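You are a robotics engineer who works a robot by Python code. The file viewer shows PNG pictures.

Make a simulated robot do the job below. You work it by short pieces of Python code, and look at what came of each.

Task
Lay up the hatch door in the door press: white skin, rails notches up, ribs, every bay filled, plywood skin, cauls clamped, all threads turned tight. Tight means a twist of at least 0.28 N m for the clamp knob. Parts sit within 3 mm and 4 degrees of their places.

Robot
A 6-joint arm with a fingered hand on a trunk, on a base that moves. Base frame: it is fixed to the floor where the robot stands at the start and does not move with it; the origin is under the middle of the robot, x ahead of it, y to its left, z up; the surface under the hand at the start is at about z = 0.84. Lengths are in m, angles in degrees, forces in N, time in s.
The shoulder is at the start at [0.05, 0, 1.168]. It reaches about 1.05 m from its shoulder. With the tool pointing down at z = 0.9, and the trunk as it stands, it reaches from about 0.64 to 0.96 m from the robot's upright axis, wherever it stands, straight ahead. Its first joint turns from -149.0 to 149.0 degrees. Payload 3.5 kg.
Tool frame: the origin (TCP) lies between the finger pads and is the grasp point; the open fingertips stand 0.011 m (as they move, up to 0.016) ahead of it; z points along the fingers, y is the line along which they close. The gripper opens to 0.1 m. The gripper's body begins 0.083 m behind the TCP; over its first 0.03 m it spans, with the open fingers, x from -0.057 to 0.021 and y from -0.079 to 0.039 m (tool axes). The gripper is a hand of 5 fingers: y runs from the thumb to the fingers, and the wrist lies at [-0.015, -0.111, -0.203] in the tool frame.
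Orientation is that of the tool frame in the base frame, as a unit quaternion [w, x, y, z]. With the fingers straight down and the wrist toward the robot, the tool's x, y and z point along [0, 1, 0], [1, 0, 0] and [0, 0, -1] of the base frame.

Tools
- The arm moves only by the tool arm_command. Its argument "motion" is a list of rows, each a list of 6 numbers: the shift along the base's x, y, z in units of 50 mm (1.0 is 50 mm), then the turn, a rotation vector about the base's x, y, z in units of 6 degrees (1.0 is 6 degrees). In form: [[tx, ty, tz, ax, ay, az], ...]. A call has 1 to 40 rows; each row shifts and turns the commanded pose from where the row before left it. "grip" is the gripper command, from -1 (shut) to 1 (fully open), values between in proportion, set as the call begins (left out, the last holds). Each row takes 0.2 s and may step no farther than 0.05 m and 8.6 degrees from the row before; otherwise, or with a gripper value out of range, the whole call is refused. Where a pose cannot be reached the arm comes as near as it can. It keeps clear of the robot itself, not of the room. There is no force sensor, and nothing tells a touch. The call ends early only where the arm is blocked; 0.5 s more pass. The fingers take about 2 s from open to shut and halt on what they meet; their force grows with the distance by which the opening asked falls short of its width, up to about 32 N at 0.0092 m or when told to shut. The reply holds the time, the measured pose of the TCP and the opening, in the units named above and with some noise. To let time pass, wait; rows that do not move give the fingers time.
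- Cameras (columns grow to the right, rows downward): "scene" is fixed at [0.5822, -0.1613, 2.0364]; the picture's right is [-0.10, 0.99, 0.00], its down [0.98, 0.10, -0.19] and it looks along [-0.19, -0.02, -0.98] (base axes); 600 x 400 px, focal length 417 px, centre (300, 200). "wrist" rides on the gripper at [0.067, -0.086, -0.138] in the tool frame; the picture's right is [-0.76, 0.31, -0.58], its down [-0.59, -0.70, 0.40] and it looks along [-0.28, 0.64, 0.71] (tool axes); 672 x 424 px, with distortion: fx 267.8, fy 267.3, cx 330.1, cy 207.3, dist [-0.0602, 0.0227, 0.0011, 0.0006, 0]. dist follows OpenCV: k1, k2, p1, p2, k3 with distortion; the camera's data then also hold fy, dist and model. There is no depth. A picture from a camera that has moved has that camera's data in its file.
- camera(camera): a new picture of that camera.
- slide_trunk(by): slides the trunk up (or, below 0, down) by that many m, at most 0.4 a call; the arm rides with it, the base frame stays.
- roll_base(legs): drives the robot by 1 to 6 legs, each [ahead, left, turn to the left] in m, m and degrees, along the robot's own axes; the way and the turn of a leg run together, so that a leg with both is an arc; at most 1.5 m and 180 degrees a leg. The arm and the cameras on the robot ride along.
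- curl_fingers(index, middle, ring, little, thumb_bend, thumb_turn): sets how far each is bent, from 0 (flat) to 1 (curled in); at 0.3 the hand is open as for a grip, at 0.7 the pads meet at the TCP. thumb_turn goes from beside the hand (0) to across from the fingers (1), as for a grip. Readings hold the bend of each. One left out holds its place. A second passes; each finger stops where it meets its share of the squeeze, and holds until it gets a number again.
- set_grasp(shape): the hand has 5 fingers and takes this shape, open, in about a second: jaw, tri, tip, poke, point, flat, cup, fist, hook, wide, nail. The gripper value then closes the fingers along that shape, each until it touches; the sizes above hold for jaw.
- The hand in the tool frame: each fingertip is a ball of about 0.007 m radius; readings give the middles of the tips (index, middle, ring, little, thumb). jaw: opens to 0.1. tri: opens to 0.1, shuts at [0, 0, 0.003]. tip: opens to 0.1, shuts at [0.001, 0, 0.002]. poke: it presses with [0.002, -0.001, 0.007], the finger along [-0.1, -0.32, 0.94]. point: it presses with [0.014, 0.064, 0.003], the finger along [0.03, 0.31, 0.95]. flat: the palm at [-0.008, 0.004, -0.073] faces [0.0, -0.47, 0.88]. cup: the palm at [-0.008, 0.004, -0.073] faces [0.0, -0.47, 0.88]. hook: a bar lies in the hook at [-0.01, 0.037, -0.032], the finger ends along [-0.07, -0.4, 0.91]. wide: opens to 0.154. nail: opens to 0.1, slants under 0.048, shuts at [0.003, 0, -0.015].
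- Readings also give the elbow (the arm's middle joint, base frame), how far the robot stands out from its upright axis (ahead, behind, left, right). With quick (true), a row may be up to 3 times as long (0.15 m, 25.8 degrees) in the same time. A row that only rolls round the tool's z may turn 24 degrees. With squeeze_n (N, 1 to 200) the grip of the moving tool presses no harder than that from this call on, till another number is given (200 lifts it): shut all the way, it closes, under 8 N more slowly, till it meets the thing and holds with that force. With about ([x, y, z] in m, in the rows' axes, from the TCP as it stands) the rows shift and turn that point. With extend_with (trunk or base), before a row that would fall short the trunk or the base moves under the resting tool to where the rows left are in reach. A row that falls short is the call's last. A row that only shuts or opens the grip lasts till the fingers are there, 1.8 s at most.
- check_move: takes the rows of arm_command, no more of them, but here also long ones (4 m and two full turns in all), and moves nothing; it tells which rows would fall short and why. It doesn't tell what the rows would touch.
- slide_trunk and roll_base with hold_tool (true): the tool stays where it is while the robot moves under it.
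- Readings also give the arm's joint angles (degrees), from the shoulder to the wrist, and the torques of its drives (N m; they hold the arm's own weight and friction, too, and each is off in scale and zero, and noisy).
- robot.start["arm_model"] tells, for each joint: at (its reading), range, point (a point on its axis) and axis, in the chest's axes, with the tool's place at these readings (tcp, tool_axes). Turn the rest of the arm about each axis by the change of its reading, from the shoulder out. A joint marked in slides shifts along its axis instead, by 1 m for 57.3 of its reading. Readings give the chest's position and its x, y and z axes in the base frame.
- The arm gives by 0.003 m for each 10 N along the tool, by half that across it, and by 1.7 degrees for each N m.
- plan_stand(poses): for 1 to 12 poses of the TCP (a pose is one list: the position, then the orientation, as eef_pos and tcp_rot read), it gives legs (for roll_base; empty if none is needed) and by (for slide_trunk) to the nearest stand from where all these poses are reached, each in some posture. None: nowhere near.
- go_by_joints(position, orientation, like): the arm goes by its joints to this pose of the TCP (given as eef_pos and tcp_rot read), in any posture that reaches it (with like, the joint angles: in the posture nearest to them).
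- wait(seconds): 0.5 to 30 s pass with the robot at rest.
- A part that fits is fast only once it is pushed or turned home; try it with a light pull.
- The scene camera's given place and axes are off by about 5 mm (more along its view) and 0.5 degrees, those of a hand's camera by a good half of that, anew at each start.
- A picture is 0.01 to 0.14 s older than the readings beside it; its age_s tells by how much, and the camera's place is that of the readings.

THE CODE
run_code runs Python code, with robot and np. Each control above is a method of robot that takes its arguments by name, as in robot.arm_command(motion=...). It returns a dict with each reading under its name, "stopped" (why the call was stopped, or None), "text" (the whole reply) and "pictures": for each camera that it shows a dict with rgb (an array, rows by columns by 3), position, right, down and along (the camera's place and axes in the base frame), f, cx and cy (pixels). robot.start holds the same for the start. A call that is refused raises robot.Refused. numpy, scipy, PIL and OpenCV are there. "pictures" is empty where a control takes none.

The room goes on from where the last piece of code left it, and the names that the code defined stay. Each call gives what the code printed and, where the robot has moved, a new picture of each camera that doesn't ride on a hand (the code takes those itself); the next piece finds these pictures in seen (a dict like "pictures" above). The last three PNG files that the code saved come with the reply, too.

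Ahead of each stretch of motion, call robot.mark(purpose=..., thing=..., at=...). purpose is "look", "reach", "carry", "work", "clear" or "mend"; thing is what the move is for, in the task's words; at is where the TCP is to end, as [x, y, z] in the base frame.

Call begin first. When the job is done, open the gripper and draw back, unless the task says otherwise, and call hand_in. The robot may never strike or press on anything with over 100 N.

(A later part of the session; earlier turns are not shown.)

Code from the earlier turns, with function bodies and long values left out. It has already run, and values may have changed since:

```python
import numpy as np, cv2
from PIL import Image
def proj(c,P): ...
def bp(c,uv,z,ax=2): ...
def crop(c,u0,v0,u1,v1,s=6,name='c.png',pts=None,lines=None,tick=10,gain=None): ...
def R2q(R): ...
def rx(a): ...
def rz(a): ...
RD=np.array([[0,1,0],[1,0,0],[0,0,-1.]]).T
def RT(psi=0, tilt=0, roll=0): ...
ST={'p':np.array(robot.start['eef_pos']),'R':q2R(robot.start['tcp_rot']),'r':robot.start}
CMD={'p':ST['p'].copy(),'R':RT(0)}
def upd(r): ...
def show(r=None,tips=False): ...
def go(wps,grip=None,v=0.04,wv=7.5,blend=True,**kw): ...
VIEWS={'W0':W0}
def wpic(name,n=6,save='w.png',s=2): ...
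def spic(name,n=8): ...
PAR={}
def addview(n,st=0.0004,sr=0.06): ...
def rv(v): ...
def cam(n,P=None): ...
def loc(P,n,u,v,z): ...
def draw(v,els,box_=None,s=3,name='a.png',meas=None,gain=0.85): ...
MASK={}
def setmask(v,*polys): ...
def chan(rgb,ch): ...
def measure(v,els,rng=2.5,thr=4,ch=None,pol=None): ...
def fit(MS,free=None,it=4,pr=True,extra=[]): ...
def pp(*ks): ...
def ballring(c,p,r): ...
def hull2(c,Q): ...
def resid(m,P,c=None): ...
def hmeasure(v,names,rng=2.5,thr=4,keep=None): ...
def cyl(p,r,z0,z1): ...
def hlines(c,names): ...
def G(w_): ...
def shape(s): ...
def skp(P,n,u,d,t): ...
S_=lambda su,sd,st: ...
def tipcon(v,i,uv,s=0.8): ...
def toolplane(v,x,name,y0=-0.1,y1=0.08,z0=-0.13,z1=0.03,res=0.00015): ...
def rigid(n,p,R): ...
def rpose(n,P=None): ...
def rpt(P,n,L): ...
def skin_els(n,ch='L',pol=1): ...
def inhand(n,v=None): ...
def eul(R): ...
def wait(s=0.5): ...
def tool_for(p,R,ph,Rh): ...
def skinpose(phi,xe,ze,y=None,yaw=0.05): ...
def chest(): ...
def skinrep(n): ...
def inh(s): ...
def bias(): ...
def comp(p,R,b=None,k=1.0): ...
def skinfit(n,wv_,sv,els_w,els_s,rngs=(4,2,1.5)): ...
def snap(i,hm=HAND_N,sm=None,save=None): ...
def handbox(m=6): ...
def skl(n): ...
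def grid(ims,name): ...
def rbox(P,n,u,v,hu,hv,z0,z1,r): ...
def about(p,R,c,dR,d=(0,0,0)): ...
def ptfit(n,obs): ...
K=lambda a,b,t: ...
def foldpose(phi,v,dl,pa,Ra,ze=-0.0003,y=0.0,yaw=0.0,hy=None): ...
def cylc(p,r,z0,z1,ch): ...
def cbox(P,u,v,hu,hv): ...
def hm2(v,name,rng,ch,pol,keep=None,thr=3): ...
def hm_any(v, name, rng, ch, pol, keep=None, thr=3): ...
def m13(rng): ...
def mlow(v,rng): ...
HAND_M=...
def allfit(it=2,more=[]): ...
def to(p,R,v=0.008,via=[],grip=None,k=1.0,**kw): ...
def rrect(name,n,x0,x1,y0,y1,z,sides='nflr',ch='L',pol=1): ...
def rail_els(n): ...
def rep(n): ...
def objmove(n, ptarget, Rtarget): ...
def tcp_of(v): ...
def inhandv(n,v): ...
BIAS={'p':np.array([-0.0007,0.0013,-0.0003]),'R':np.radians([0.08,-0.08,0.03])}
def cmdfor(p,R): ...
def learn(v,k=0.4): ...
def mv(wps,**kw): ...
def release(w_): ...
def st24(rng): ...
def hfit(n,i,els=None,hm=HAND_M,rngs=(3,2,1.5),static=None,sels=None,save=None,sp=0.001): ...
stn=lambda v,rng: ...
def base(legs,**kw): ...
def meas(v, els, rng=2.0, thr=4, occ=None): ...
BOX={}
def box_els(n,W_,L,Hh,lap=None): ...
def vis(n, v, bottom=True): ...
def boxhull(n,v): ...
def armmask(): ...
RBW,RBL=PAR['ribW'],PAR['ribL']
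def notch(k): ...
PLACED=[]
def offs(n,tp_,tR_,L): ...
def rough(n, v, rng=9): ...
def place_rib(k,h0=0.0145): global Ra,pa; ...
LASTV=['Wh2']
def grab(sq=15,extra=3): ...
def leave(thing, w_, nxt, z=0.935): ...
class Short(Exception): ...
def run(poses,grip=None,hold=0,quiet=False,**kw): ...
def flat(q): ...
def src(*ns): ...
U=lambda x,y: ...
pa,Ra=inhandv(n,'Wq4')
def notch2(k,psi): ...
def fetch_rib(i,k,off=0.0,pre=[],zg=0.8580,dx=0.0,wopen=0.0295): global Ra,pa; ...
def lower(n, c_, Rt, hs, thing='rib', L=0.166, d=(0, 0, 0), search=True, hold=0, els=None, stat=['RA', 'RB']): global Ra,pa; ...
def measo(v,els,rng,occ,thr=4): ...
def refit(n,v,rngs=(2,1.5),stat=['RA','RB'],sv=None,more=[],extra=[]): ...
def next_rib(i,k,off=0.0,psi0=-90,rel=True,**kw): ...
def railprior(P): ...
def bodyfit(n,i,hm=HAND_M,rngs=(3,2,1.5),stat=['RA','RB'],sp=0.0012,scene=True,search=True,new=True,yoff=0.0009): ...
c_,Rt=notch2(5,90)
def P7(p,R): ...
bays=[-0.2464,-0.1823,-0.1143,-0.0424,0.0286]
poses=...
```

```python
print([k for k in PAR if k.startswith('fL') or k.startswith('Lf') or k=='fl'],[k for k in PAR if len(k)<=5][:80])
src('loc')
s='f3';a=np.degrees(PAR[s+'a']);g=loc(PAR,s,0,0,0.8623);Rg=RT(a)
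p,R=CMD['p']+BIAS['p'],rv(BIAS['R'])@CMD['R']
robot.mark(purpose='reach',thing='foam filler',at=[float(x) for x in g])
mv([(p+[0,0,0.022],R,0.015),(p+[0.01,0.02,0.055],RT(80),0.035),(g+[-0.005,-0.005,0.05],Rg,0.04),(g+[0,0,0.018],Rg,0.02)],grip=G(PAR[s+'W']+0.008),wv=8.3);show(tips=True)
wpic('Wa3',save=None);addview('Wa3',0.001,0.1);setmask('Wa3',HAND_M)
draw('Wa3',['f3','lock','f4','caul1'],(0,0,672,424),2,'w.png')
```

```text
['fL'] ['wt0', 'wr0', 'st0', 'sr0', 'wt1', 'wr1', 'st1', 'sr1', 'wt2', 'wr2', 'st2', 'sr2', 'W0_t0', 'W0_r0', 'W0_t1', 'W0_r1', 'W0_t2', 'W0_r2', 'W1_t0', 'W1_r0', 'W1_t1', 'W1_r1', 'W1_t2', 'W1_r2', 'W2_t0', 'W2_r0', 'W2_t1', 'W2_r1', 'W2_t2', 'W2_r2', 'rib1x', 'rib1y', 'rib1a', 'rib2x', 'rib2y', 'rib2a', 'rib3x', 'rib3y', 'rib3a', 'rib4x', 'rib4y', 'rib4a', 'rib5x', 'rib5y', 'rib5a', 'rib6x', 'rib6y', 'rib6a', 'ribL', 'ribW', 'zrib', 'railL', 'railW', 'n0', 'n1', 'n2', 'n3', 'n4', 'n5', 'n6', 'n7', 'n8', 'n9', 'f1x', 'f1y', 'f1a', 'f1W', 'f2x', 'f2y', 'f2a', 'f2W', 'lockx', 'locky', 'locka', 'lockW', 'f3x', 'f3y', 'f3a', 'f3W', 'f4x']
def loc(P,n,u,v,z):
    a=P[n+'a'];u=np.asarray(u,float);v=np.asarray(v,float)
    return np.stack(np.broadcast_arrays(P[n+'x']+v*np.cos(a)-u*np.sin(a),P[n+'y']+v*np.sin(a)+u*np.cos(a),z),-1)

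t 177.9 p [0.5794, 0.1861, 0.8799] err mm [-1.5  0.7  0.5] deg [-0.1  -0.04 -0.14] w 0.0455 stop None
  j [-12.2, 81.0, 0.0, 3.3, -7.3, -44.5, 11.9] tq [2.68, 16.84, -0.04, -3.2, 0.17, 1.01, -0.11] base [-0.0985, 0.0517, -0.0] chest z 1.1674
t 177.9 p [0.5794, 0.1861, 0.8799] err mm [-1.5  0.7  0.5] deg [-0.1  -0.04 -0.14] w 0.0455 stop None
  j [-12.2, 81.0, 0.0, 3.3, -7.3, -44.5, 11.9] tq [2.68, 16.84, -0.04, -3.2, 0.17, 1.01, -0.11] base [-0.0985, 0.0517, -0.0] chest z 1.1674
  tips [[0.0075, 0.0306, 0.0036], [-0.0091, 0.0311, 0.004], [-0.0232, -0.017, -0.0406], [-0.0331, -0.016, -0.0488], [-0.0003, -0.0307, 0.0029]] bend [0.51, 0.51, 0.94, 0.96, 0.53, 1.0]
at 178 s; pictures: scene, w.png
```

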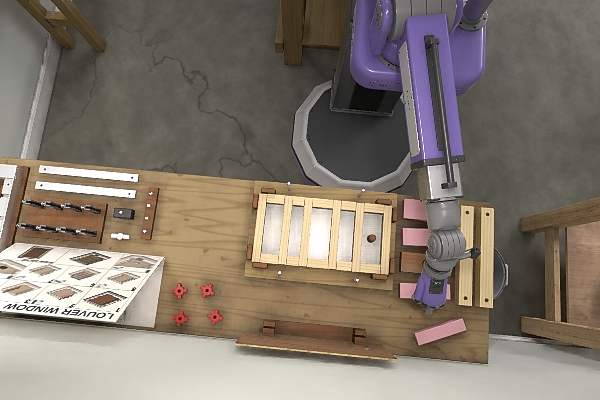

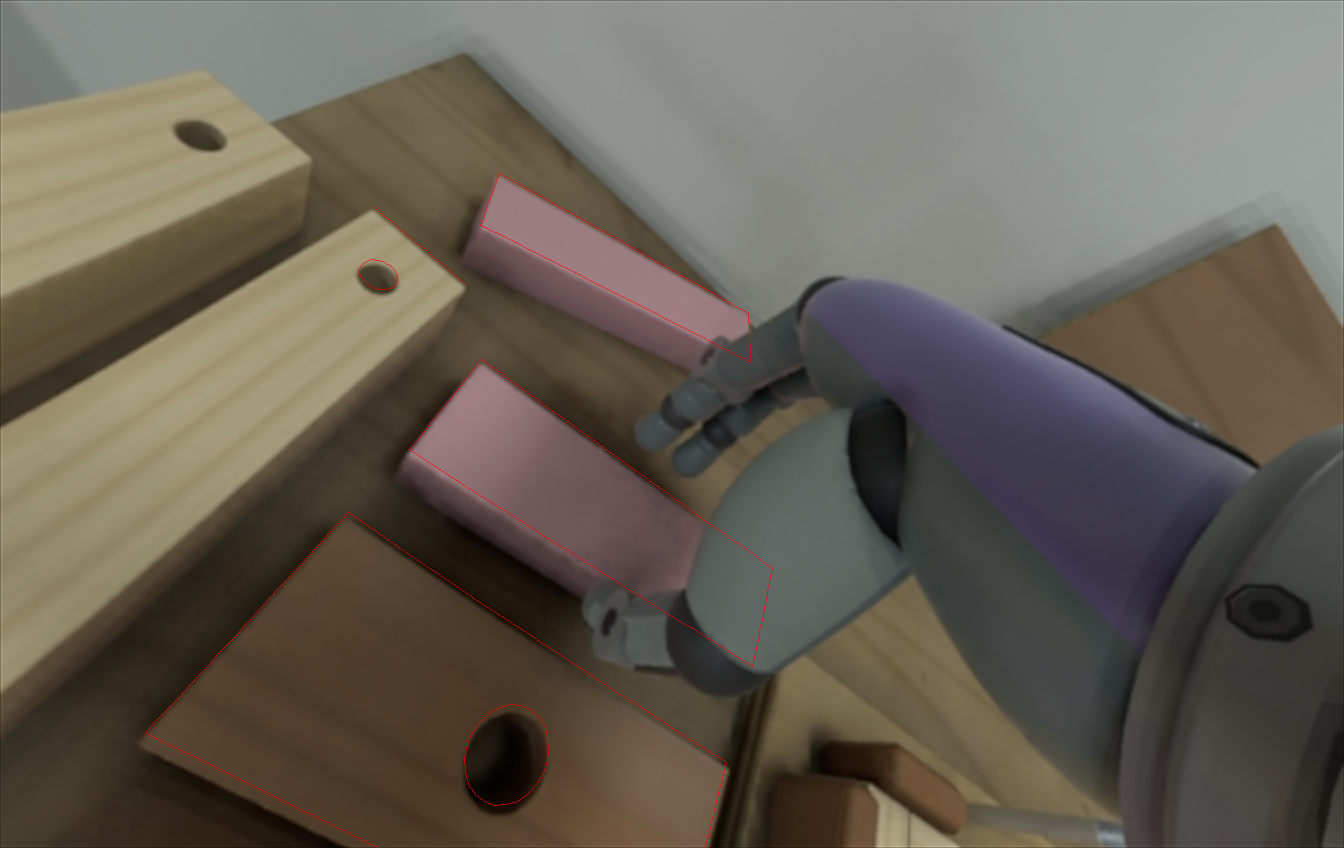

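```python
def wpic(name,n=6,save='w.png',s=2):
    ims=[robot.camera(camera='wrist')['pictures']['wrist'] for i in range(n+3)][3:]
    c=dict(ims[-1]);c['rgb']=np.mean([i['rgb'] for i in ims],0);c['tp']=ST['p'].copy();c['tR']=ST['R'].copy();c['rd']=ST['r'];c['cp']=CMD['p'].copy();c['cR']=CMD['R'].copy()
    VIEWS[name]=c
    if save: crop(c,0,0,672,424,s=s,name=save,tick=50,gain=0.85)
    return c
wpic('Wa3',save=None);addview('Wa3',0.001,0.1);setmask('Wa3',HAND_M,[(290,285),(345,285),(345,345),(290,345)]);spic('Sa3');setmask('Sa3',*armmask())
old=dict(PAR)
for rng in(4,2.5,1.5):
    m=meas('Wa3',['f3','lock','f4','caul1'],rng);fit(m,['Wa3_*'])
print(np.round([PAR['Wa3_t%d'%k]*1e3 for k in range(3)],1),np.round((tcp_of('Wa3')[0]-CMD['p'])*1e3,1))
for x in m: print(x['e'],len(x['r']),np.round(np.median(x['r']),2),end=' | ')
draw('Wa3',['f3','lock','f4','caul1'],(0,0,672,424),2,'w.png',meas=m);print(PAR['fL'])
```

```text
n 597 med|r| 0.244 out 0.069
n 663 med|r| 0.326 out 0.068
n 625 med|r| 0.293 out 0.016
[ 1.4  0.  -0.6] [-1.5  1.2 -0.3]
f3.n 30 -0.01 | f3.f 32 0.13 | f3.l 35 -0.31 | f4.n 49 -0.03 | f4.f 59 -0.05 | f4.l 15 -0.05 | lock.n 60 -0.39 | lock.f 51 0.55 | lock.l 60 -0.39 | lock.r 20 0.01 | lock.h 60 -0.0 | caul1.n 23 -0.87 | caul1.f 60 -0.48 | caul1.r 36 0.2 | caul1.h-1 35 0.51 | 0.1367726807903156
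at 178 s; pictures: w.png
```

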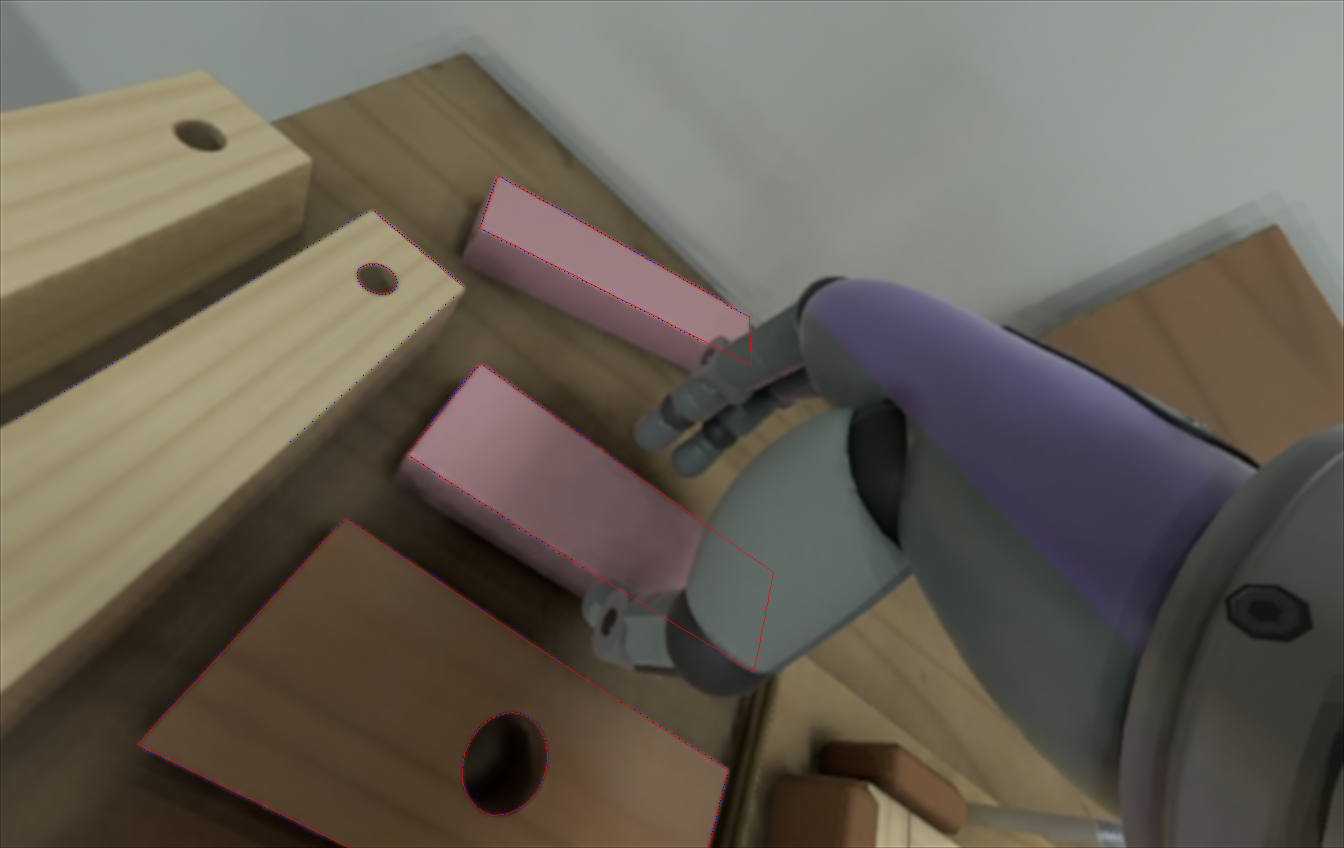

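```python
FL=0.1372
def bay(k):
    a,Ra_=notch2(k,90);b,_=notch2(k+1,90);return (a+b)/2,notch2(2,90)[1]
def fillpose(k,W_,th,dy,depth,dx=0.0):
    c_,Rt=bay(k);R=rx(th)@Rt;e=c_+[dx,-W_/2+dy,-depth]
    return e-R@[-W_/2,0,-0.024],R
def grip_block(s,n,W_,L,Hh,ztop,g,Rg,yaw,sq=15):
    global pa,Ra
    box_els(n,W_,L,Hh);grab(sq)
    v='Wg'+n;wpic(v,save=None);addview(v,0.001,0.1);setmask(v,HAND_W(v))
    tp,tR=CMD['p']+BIAS['p'],rv(BIAS['R'])@CMD['R'];t0=tcp_of(v)[0]
    for j in range(3): PAR[v+'_t%d'%j]=(tp-t0)[j]
    T=np.array(ST['r']['fingertips']);yc=(T[:2,1].mean()+T[4,1])/2
    p0=loc(PAR,s,0,0,ztop);q=tR.T@(p0-tp);q[1]=yc+0.0005;rigid(n,tp+tR@q,rz(yaw))
    for rng in(4,2.5,1.5): m=meas(v,[n+'.t'],rng);fit(m,[n+'_*'],pr=False,extra=[lambda P:(P[n+'_p2']-ztop-0.0005)/0.001,lambda P:np.array([P[n+'_q0'],P[n+'_q1']])/np.radians(1.0)])
    pa,Ra=inhandv(n,v);print('in hand',np.round(pa*1e3,1),eul(RD@Ra),'expected',np.round(q*1e3,1));return m
def HAND_W(v):
    # hand outline that follows the opening
    c=cam(v);T=np.array(VIEWS[v]['rd']['fingertips']);t,R=tcp_of(v);uv=proj(c,t+T[[0,1,4]]@R.T)
    i_,m_,th=uv
    return np.array([i_+[-16,2],i_+[-8,-14],[345,165],[398,140],[415,130],[672,150],[672,424],[555,424],[520,370],[460,295],[430,318],[385,352],[350,356],th+[20,38],th+[-12,28],th+[-16,-4],th+[-4,-16],[338,272],[343,250],m_+[-10,14]],np.int32)
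s='f3';n='F3';W_=PAR['f3W']
mv([(g+[0,0,-0.0011],Rg,0.009)],quiet=True);show()
m=grip_block(s,n,W_,FL,0.024,0.8623,g,Rg,a)
draw('WgF3',[n+'.t'],(100,100,500,424),3,'w.png',meas=m)
im=VIEWS['WgF3']['rgb'].copy();im[MASK['WgF3']>0]*=0.6;Image.fromarray(im.astype(np.uint8)).save('a.png')
```

```text
t 179.0 p [0.5799, 0.1875, 0.8602] err mm [-1.   2.1 -0.1] deg [-0.1  -0.04 -0.06] w 0.0455 stop None
  j [-12.3, 79.0, 0.0, 3.5, -7.5, -42.5, 12.2] tq [2.72, 16.82, 0.15, -3.93, 0.15, 0.99, -0.09] base [-0.0985, 0.0517, -0.0] chest z 1.1674
grab t 180.9 w 0.0365 tips [[0.0093, 0.0249, 0.0035], [-0.0095, 0.0252, 0.0043], [-0.0001, -0.0254, 0.0016]] bend [0.56, 0.56, 1.0, 1.0, 0.55, 1.0]
in hand [-0.9  0.4 -1.8] [-0.09 -0.29 -1.14] expected [ 0.   0.3 -1.1]
at 181 s; pictures: scene, w.png, a.png
```

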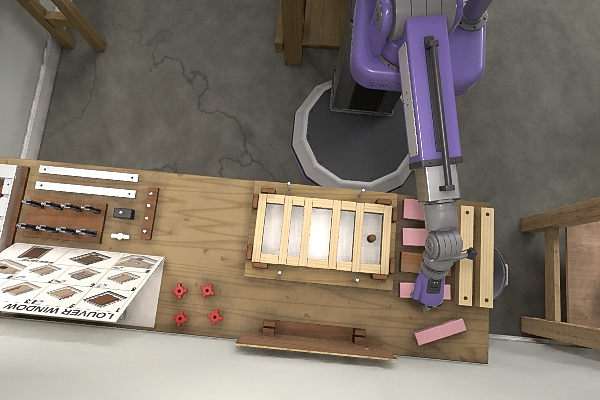

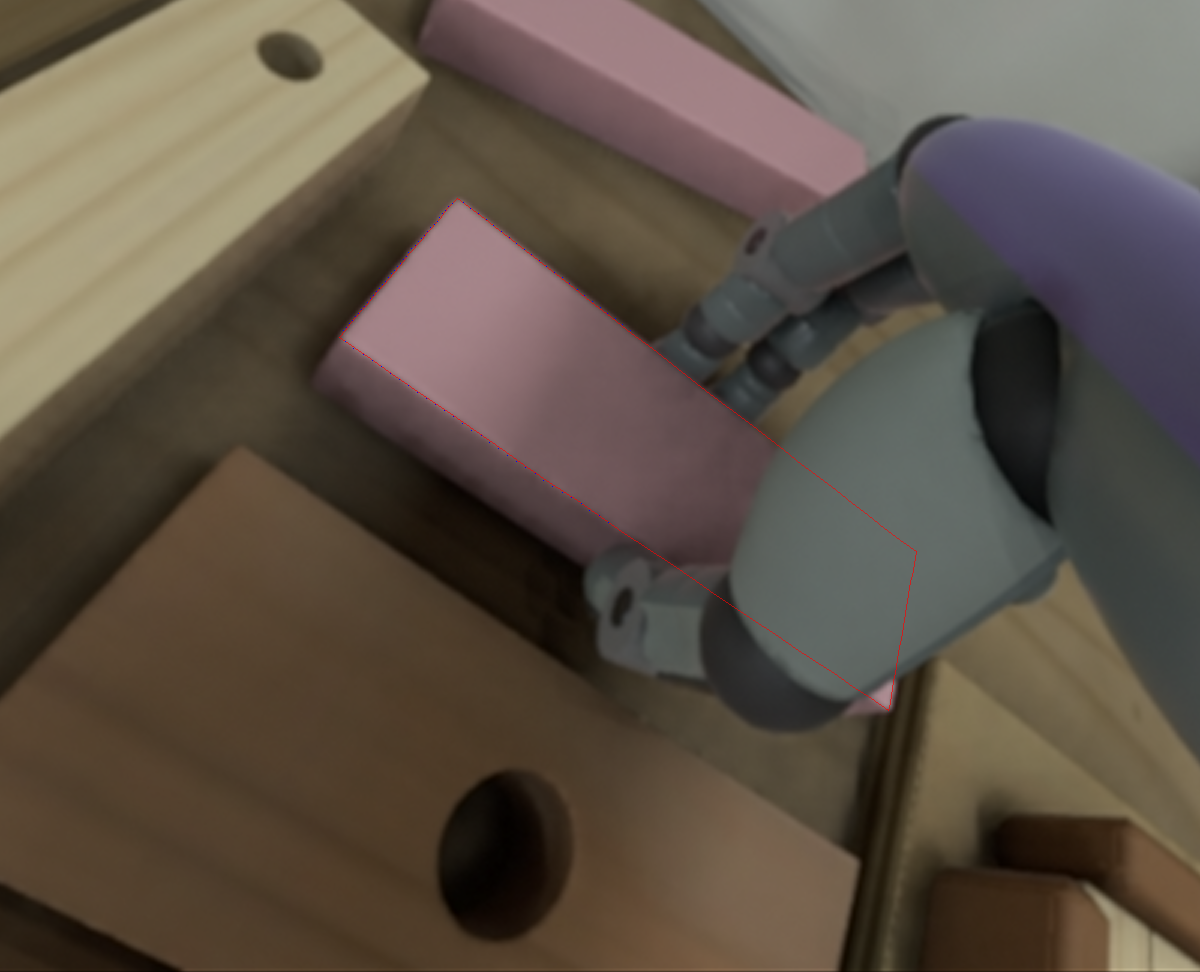

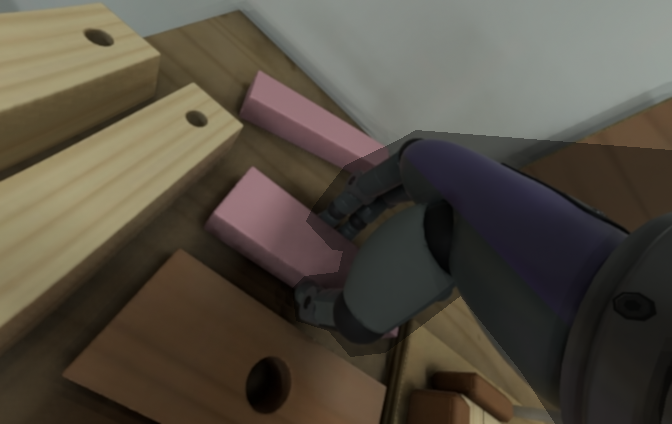

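```python
def ribprior(ks):
    base_={k:(PAR['r%d_p1'%k],PAR['r%d_q2'%k]) for k in ks}
    return lambda P:np.array([x for k in ks for x in((P['r%d_p1'%k]-base_[k][0])/0.001,(P['r%d_q2'%k]-base_[k][1])/np.radians(0.6))])
def ribends(k):
    c_,Rt=notch(k);p,R=rpose('r%d'%k);d=R[:,1]*np.sign(R[0,1]);t=Rt[:,1]
    return np.round([(p+s*0.068*d-(c_+s*0.068*t))[1]*1e3 for s in(-1,1)],1)
def fillfit(n,k,i,new=True,search=True):
    v='W'+i
    if new:
        wpic(v,save=None);hm=HAND_W_(v)
    m=bodyfit(n,i,hm=hm if new else None,new=new,search=search,scene=False,yoff=0.0005)
    # neighbouring ribs
    ks=[k,k+1];pr_=ribprior(ks)
    for rng in(2.5,1.5):
        mm=meas(v,['r%d.t.%s'%(j,e) for j in ks for e in 'nf'],rng,occ=[boxhull(n,v)],thr=5)
        fit(mm,['r%d_%s'%(j,e) for j in ks for e in('p1','q2')],pr=False,extra=[pr_])
    W_=BOX[n][0];c_,Rt=bay(k);o=[]
    for nm,sx in(('lead',-1),('trail',1)):
        e=[rpt(PAR,n,(sx*W_/2,s*FL/2,-0.024))-rpt({**PAR},n,(0,0,0))*0-(c_+Rt@[sx*W_/2,s*FL/2,0]) for s in(1,-1)]
        print('  ',nm,'near',np.round(e[0]*1e3,1),'far',np.round(e[1]*1e3,1));o.append(e)
    print('   ribs near/far y off',k,ribends(k),k+1,ribends(k+1),'bay width',np.round((notch(k+1)[0][1]-notch(k)[0][1]-RBW-W_)*1e3,1))
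    LASTV[0]=v;draw(v,vis(n,v)+['RA','RB']+['r%d.t'%j for j in ks],(0,30,480,424),3,'w.png',meas=m+mm);return np.array(o)
def HAND_W_(v):
    addview(v,0.001,0.1);return HAND_W(v)
def carry_filler(n,k,via,th=None):
    W_=BOX[n][0];th=th or np.degrees(np.arcsin(0.006/W_))
    tp,tR=tool_for(*fillpose(k,W_,th,0.001,-0.006),pa,Ra)
    robot.mark(purpose='carry',thing='filler',at=[float(x) for x in tp])
    mv(via+[(tp+[0,0.004,0.028],tR,0.04),(tp,tR,0.014)],wv=8.3,hold=1)
    o=fillfit(n,k,'h'+n);learn('Wh'+n,0.3);return th
g0=CMD['p']+BIAS['p']
th=carry_filler('F3',3,[(g0+[0,0,0.02],Rg,0.012),(np.array([0.565,0.17,0.935]),RT(15),0.035),(np.array([0.48,0.06,0.945]),RT(70),0.045)])
```

```text
t 184.3 p [0.4492, -0.0454, 0.9157] err mm [-1.6  0.2  0.4] deg [-0.06 -0.3   0.03] w 0.0364 stop None
  j [24.6, 83.3, 0.0, 5.2, 41.2, -102.9, -113.9] tq [2.31, 17.33, -0.01, -2.57, 1.17, -0.49, 0.06] base [-0.0985, 0.0517, -0.0] chest z 1.1674
slip search (np.int64(125), np.float64(-0.001))
n 496 med|r| 0.165 out 0.024
F3 rel press [-1.2 60.8 61.5] rpy [-0.36 -8.78 89.91] | in hand [-1.5  0.6 -1.9] moved [-0.5  0.2 -0.1] [ 0.1  -0.34  0.29] view [-0.6 -1.4  1.2] sd [0.07 0.24 0.39]
   lead near [-1.3 -0.1  6.3] far [-1.3 -0.8  7.2]
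   trail near [-1.1 -0.6 12.4] far [-1.1 -1.2 13.2]
   ribs near/far y off 3 [ 0.1 -0.4] 4 [-0.3 -0.3] bay width 2.8
err [-2.7 -0.8  1.3] bias [-1.6  0.1  1. ] [ 0.03  0.03 -0.04]
at 184 s; pictures: scene, w.png
```

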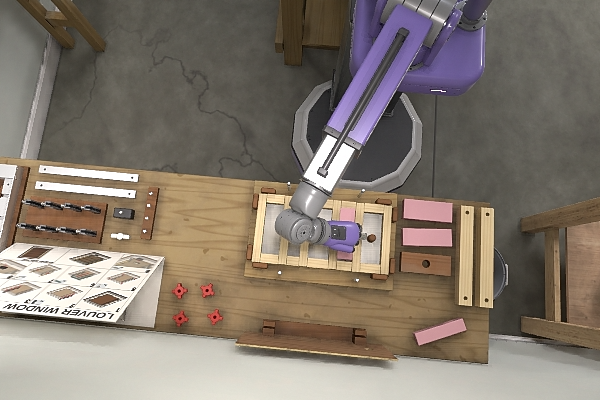

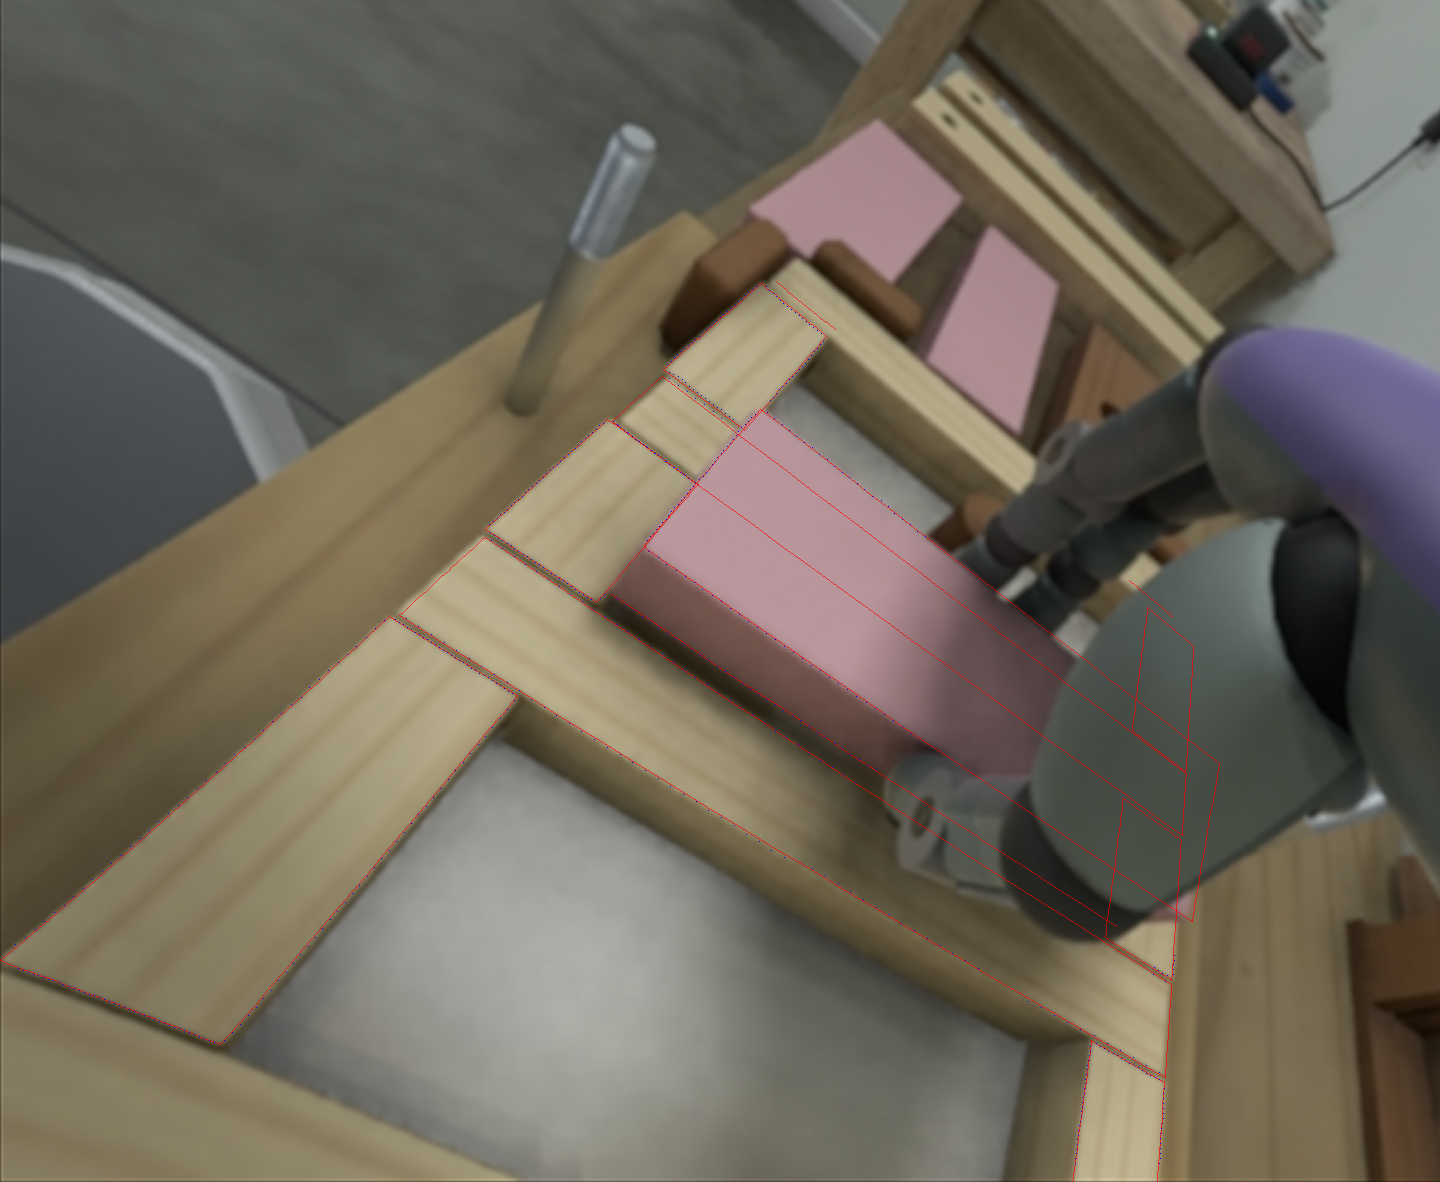

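```python
def insert_filler(n,k,th,ymin=-0.0008,dx=0.0):
    global pa,Ra
    pa,Ra=inhandv(n,LASTV[0]);W_=BOX[n][0]
    T=np.array(ST['r']['fingertips'])[[0,1,4]];low=max((Ra.T@(t-pa))[2]*-1 for t in T)+0.007;dmax=0.024-low-0.0012
    print('dmax',round(dmax*1e3,1))
    S=[(th,0.0015,-0.002,0.004),(th,0.0012,0.0028,0.003),(0.85*th,ymin,0.0038,0.0012),(0.5*th,ymin-0.0002,0.0060,0.002),(0,0,dmax,0.003)]
    w=[objmove(n,*fillpose(k,W_,a_,b_,c,dx))+(sp,) for a_,b_,c,sp in S]
    robot.mark(purpose='carry',thing='filler',at=[float(x) for x in w[-1][0]])
    go(w,wv=15,hold=0)
    return fillfit(n,k,'i'+n)
o=insert_filler('F3',3,th)
```

```text
dmax 9.4
t 186.4 p [0.4508, -0.0417, 0.8982] err mm [-1.3  0.1  1.9] deg [-0.01 -0.2  -0.28] w 0.0354 stop None
  j [21.4, 83.3, 0.0, 4.6, 33.6, -97.9, -112.4] tq [2.52, 13.47, -0.06, -1.73, 0.71, -0.15, -0.11] base [-0.0985, 0.0517, -0.0] chest z 1.1675
slip search (np.int64(105), np.float64(0.001))
n 522 med|r| 0.176 out 0.038
F3 rel press [ 0.3 64.4 44.4] rpy [ 2.02  0.56 90.42] | in hand [-1.2 -0.2 -2.8] moved [ 0.2 -0.8 -0.9] [ 0.47  1.79 -0.52] view [-1.1 -0.1  1. ] sd [0.07 0.22 0.43]
   lead near [-0.6 -1.3 -4.9] far [-0.7 -0.6 -9.8]
   trail near [-0.8 -1.3 -5.3] far [ -0.9  -0.6 -10.2]
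   ribs near/far y off 3 [-0.2 -0.9] 4 [-0.1  2.1] bay width 2.8
at 186 s; pictures: scene, w.png
```

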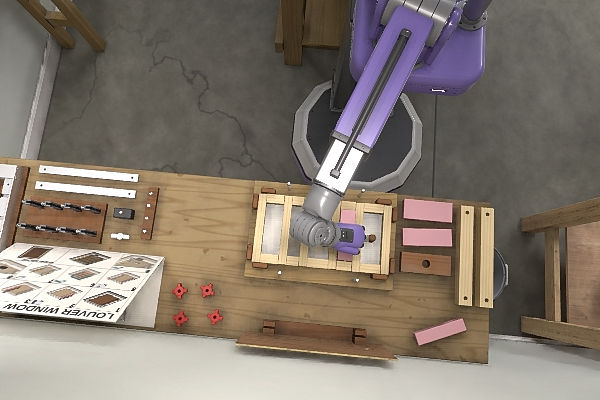

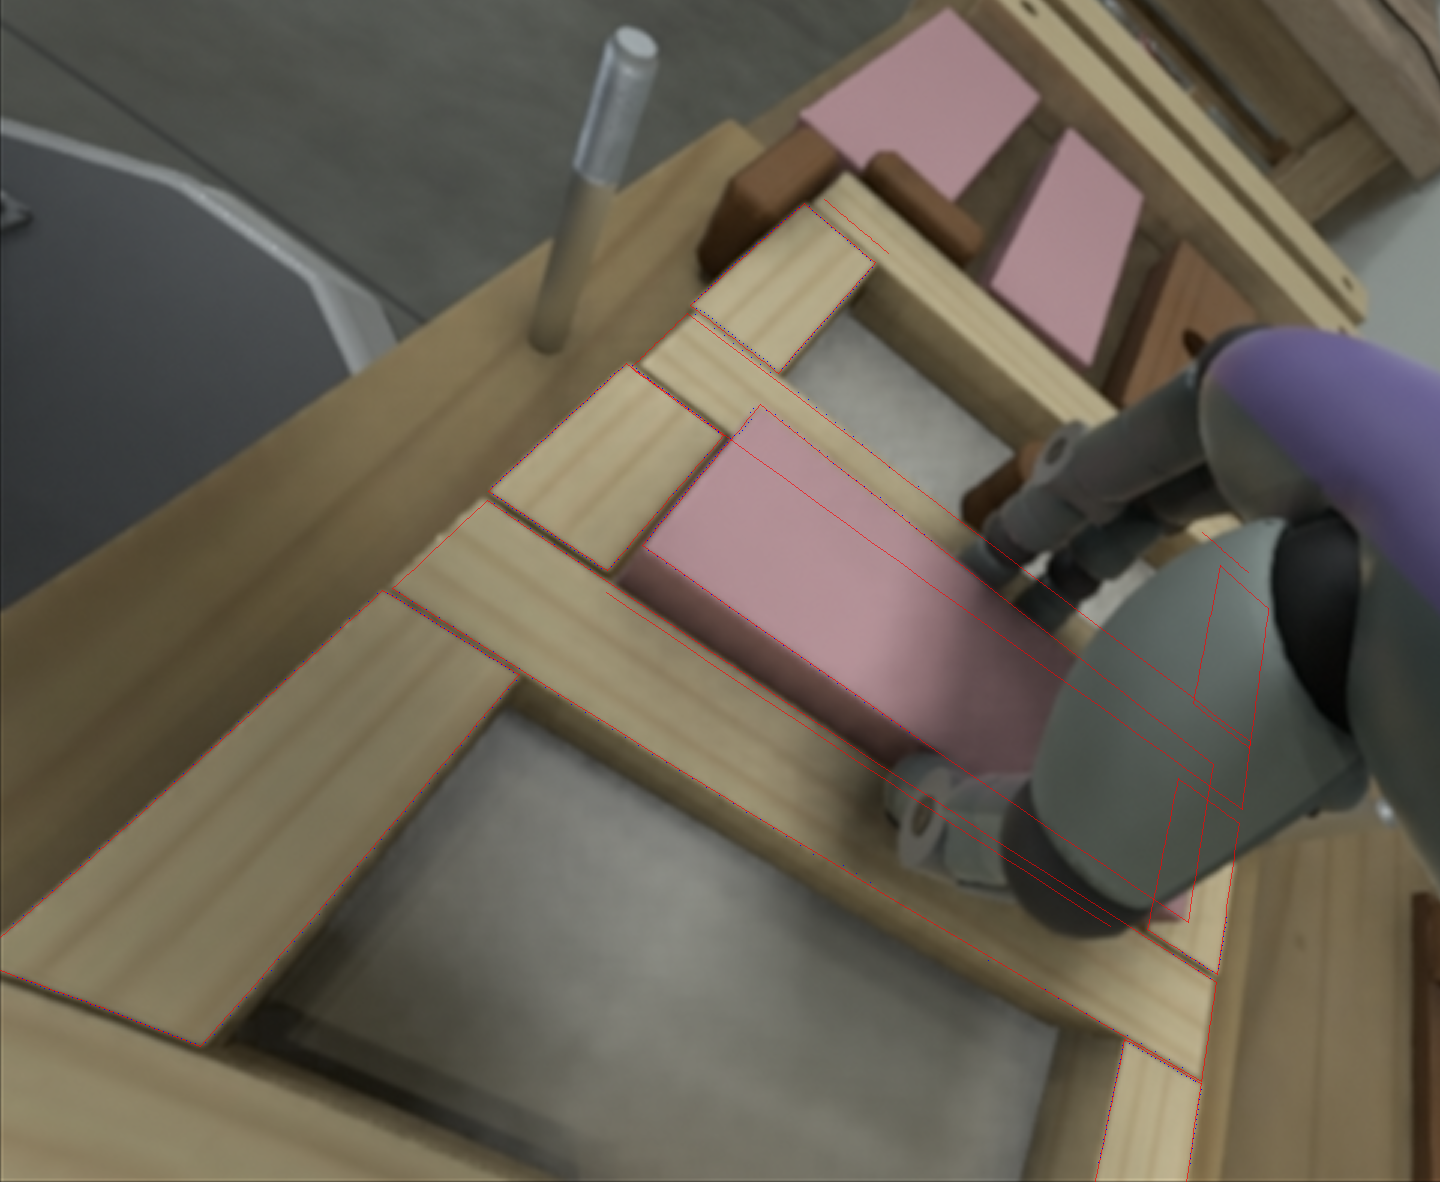

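```python
def let_go(thing,w_,dz=0.0012,n=6):
    p=CMD['p']+BIAS['p'];robot.mark(purpose='clear',thing=thing,at=[float(p[0]),float(p[1]),0.94])
    run([(CMD['p']+[0,0,dz],CMD['R'])],grip=G(w_),hold=n,quiet=True);print('t',ST['r']['time_s'],'w',ST['r']['gripper_width'],ST['r']['bend'])
let_go('filler',0.0465)
wpic('WrF3',save='w.png')
```

```text
t 188.3 w 0.0472 [0.53, 0.5, 1.0, 1.0, 0.51, 1.0]
at 188 s; pictures: scene, w.png
```

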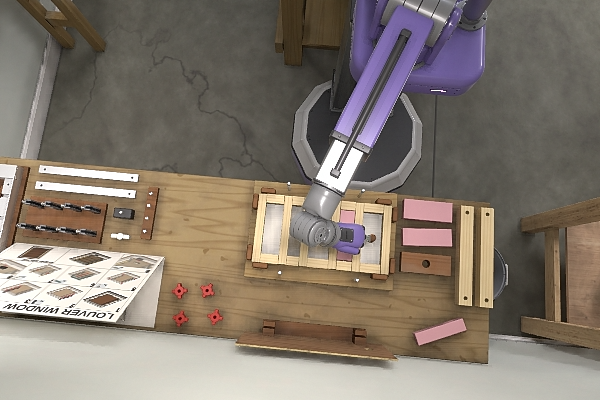

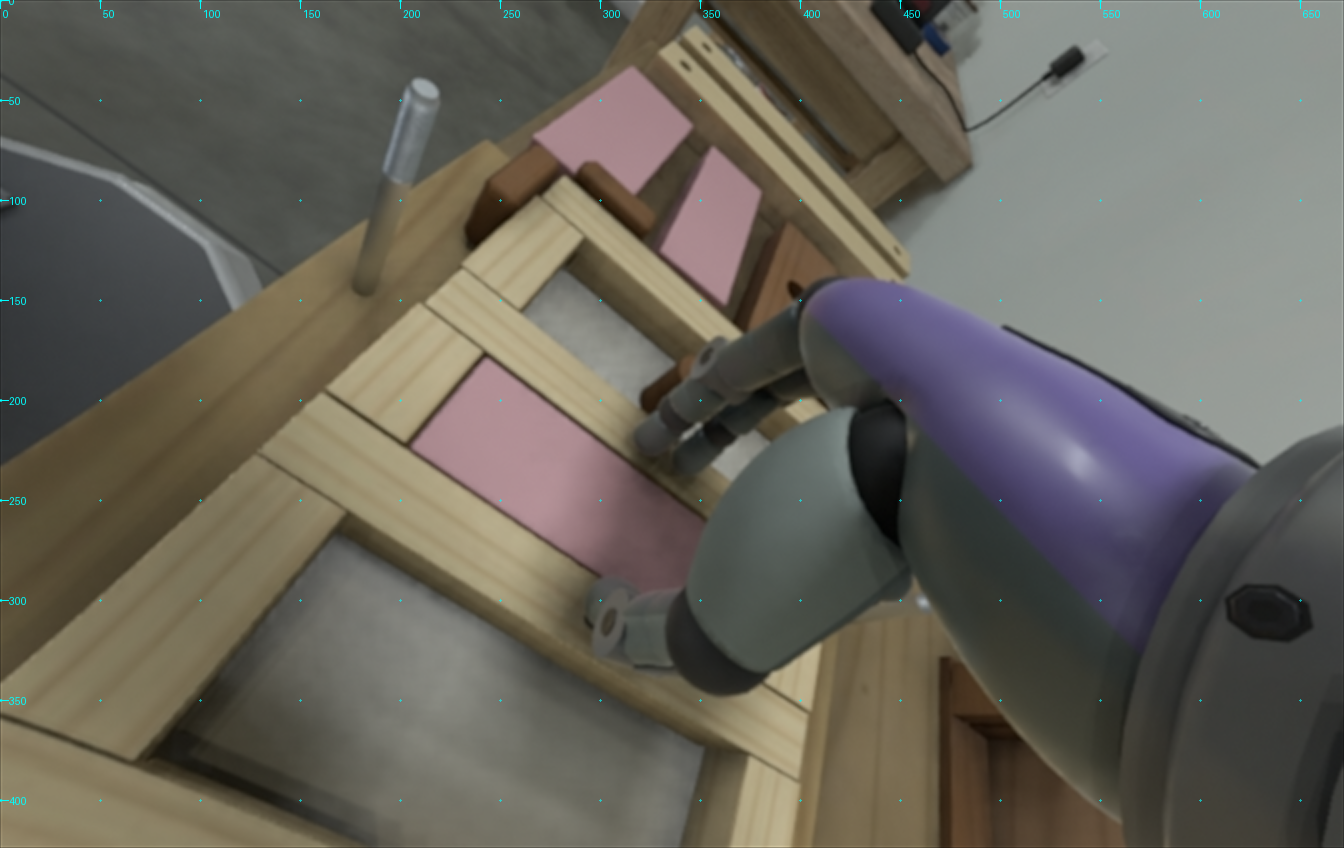

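```python
def reach_block(s,n,via,wopen,thing='foam filler',dx=0.0,zg=0.8612,off=0.0):
    a=np.degrees(PAR[s+'a']);g=loc(PAR,s,off,dx,zg);Rg=RT(a)
    p,R=CMD['p']+BIAS['p'],rv(BIAS['R'])@CMD['R']
    robot.mark(purpose='reach',thing=thing,at=[float(x) for x in g])
    mv([(p+[0,0,0.02],R,0.018)]+via+[(g+[-0.004,-0.004,0.05],Rg,0.042),(g+[0,0,0.016],Rg,0.02),(g,Rg,0.009)],grip=G(wopen),wv=8.3,quiet=True);show()
    m=grip_block(s,n,PAR[s+'W'],FL,0.024,0.8623,g,Rg,a)
    draw('Wg'+n,[n+'.t'],(100,100,500,424),2,'a.png',meas=m);return g,Rg
print(bp(cam('S0'),[(292,62),(300,50)],0))
BIAS['p']=np.array([-0.0014,0.0007,0.0005])
g,Rg=reach_block('f4','F4',[(np.array([0.50,0.09,0.95]),RT(68),0.045)],PAR['f4W']+0.009)
W_=PAR['f4W'];th=np.degrees(np.arcsin(0.0055/W_))
tp,tR=tool_for(*fillpose(1,W_,th,0.001,-0.006),pa,Ra)
robot.mark(purpose='carry',thing='filler',at=[float(x) for x in tp])
mv([(g+[0,0,0.02],Rg,0.012),(np.array([0.655,0.22,0.935]),RT(30),0.035),(tp+[0,0.303,0.036],tR,0.045)],wv=8.3)
```

```text
[[-0.5340813  -0.30092812  0.        ]
 [-0.60700628 -0.26553586  0.        ]]
t 191.6 p [0.6823, 0.2316, 0.8601] err mm [-1.6  0.3 -0.6] deg [-0.2  -0.09  0.08] w 0.0412 stop None
  j [-11.0, 80.9, 0.0, 10.0, 9.7, -44.8, -16.4] tq [2.01, 20.2, -0.13, -3.02, 0.35, 0.99, 0.0] base [-0.0985, 0.0517, -0.0] chest z 1.1674
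grab t 193.4 w 0.0284 tips [[0.0078, 0.0216, 0.0044], [-0.008, 0.0198, 0.0045], [-0.0001, -0.0221, 0.0028]] bend [0.6, 0.59, 0.99, 1.0, 0.58, 1.0]
in hand [ 0.4 -0.2 -1.6] [-0.2   0.05 -1.96] expected [-0.  -0.2 -1.1]
t 196.1 p [0.4506, 0.1186, 0.9507] err mm [-1.8  1.4 -1. ] deg [ 0.11 -0.67 -0.01] w 0.0285 stop None
  j [8.8, 86.2, 0.0, 2.6, 46.4, -94.8, -100.9] tq [1.95, 14.93, 0.04, -1.52, 1.37, -0.43, 0.0] base [-0.0985, 0.0517, -0.0] chest z 1.1674
at 196 s; pictures: scene, a.png
```

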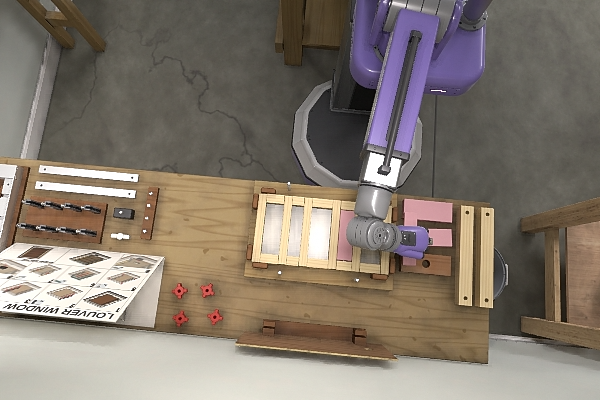

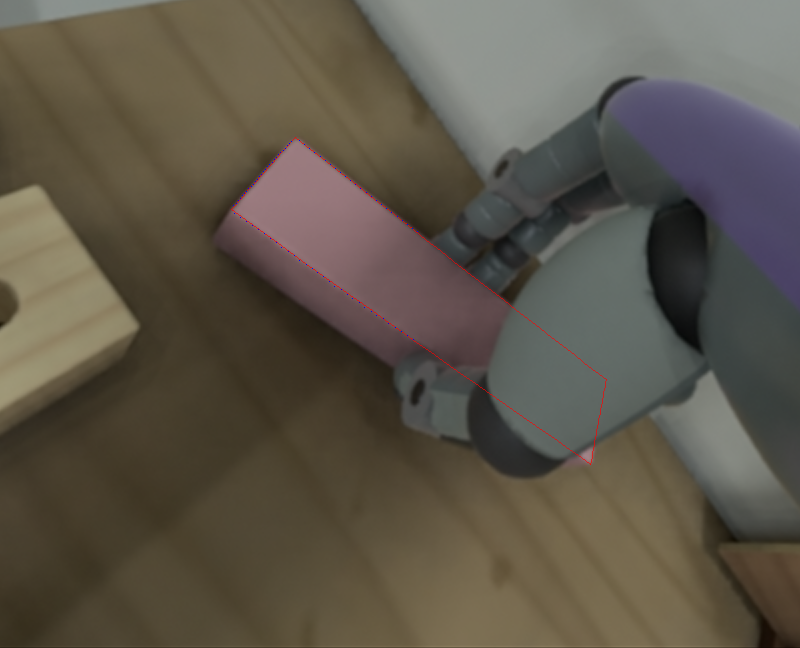

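```python
robot.mark(purpose='carry',thing='filler',at=[float(x) for x in tp])
base([[0.0,-0.303,0.0]])
mv([(tp,tR,0.014)],hold=1)
o=fillfit('F4',1,'hF4');learn('WhF4',0.3)
```

```text
t 198.3 p [0.4511, -0.1841, 0.9521] err mm [-1.4  0.7  0.5] deg [ 0.03  0.03 -0.04] w 0.0285 stop None
  j [8.7, 86.2, 0.0, 2.7, 46.3, -95.1, -100.5] tq [2.42, 16.22, -0.03, -1.31, 1.34, -0.29, 0.01] base [-0.0984, -0.2511, 0.1] chest z 1.1668
[-0.0998, -0.248, 1.1668] [1.0, -0.0018, -0.0006]
t 199.5 p [0.4524, -0.1841, 0.915] err mm [ 0.   1.7 -0.7] deg [ 0.1  -0.09 -0.08] w 0.0285 stop None
  j [8.8, 82.3, 0.0, 3.0, 46.1, -92.4, -103.4] tq [2.53, 15.23, 0.0, -2.97, 1.41, -0.43, -0.05] base [-0.0984, -0.2508, 0.1] chest z 1.1668
slip search (np.int64(90), np.float64(0.001))
n 556 med|r| 0.134 out 0.059
F4 rel press [ -0.8 -78.6  59.9] rpy [ -1.56 -10.18  89.59] | in hand [ 1.   0.  -2.1] moved [ 0.6  0.2 -0.4] [-0.11 -1.51  0.5 ] view [-2.1  1.   1. ] sd [0.08 0.26 0.36]
   lead near [-0.5  1.7  3.7] far [-0.5 -0.2  7.3]
   trail near [-0.2  1.2  9.3] far [-0.2 -0.7 12.9]
   ribs near/far y off 1 [0.4 0.3] 2 [ 1.1 -0.1] bay width 2.8
err [-1.3  0.6 -0.5] bias [-1.4  0.7  0.2] [ 0.04 -0.   -0.05]
at 200 s; pictures: scene, w.png
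```

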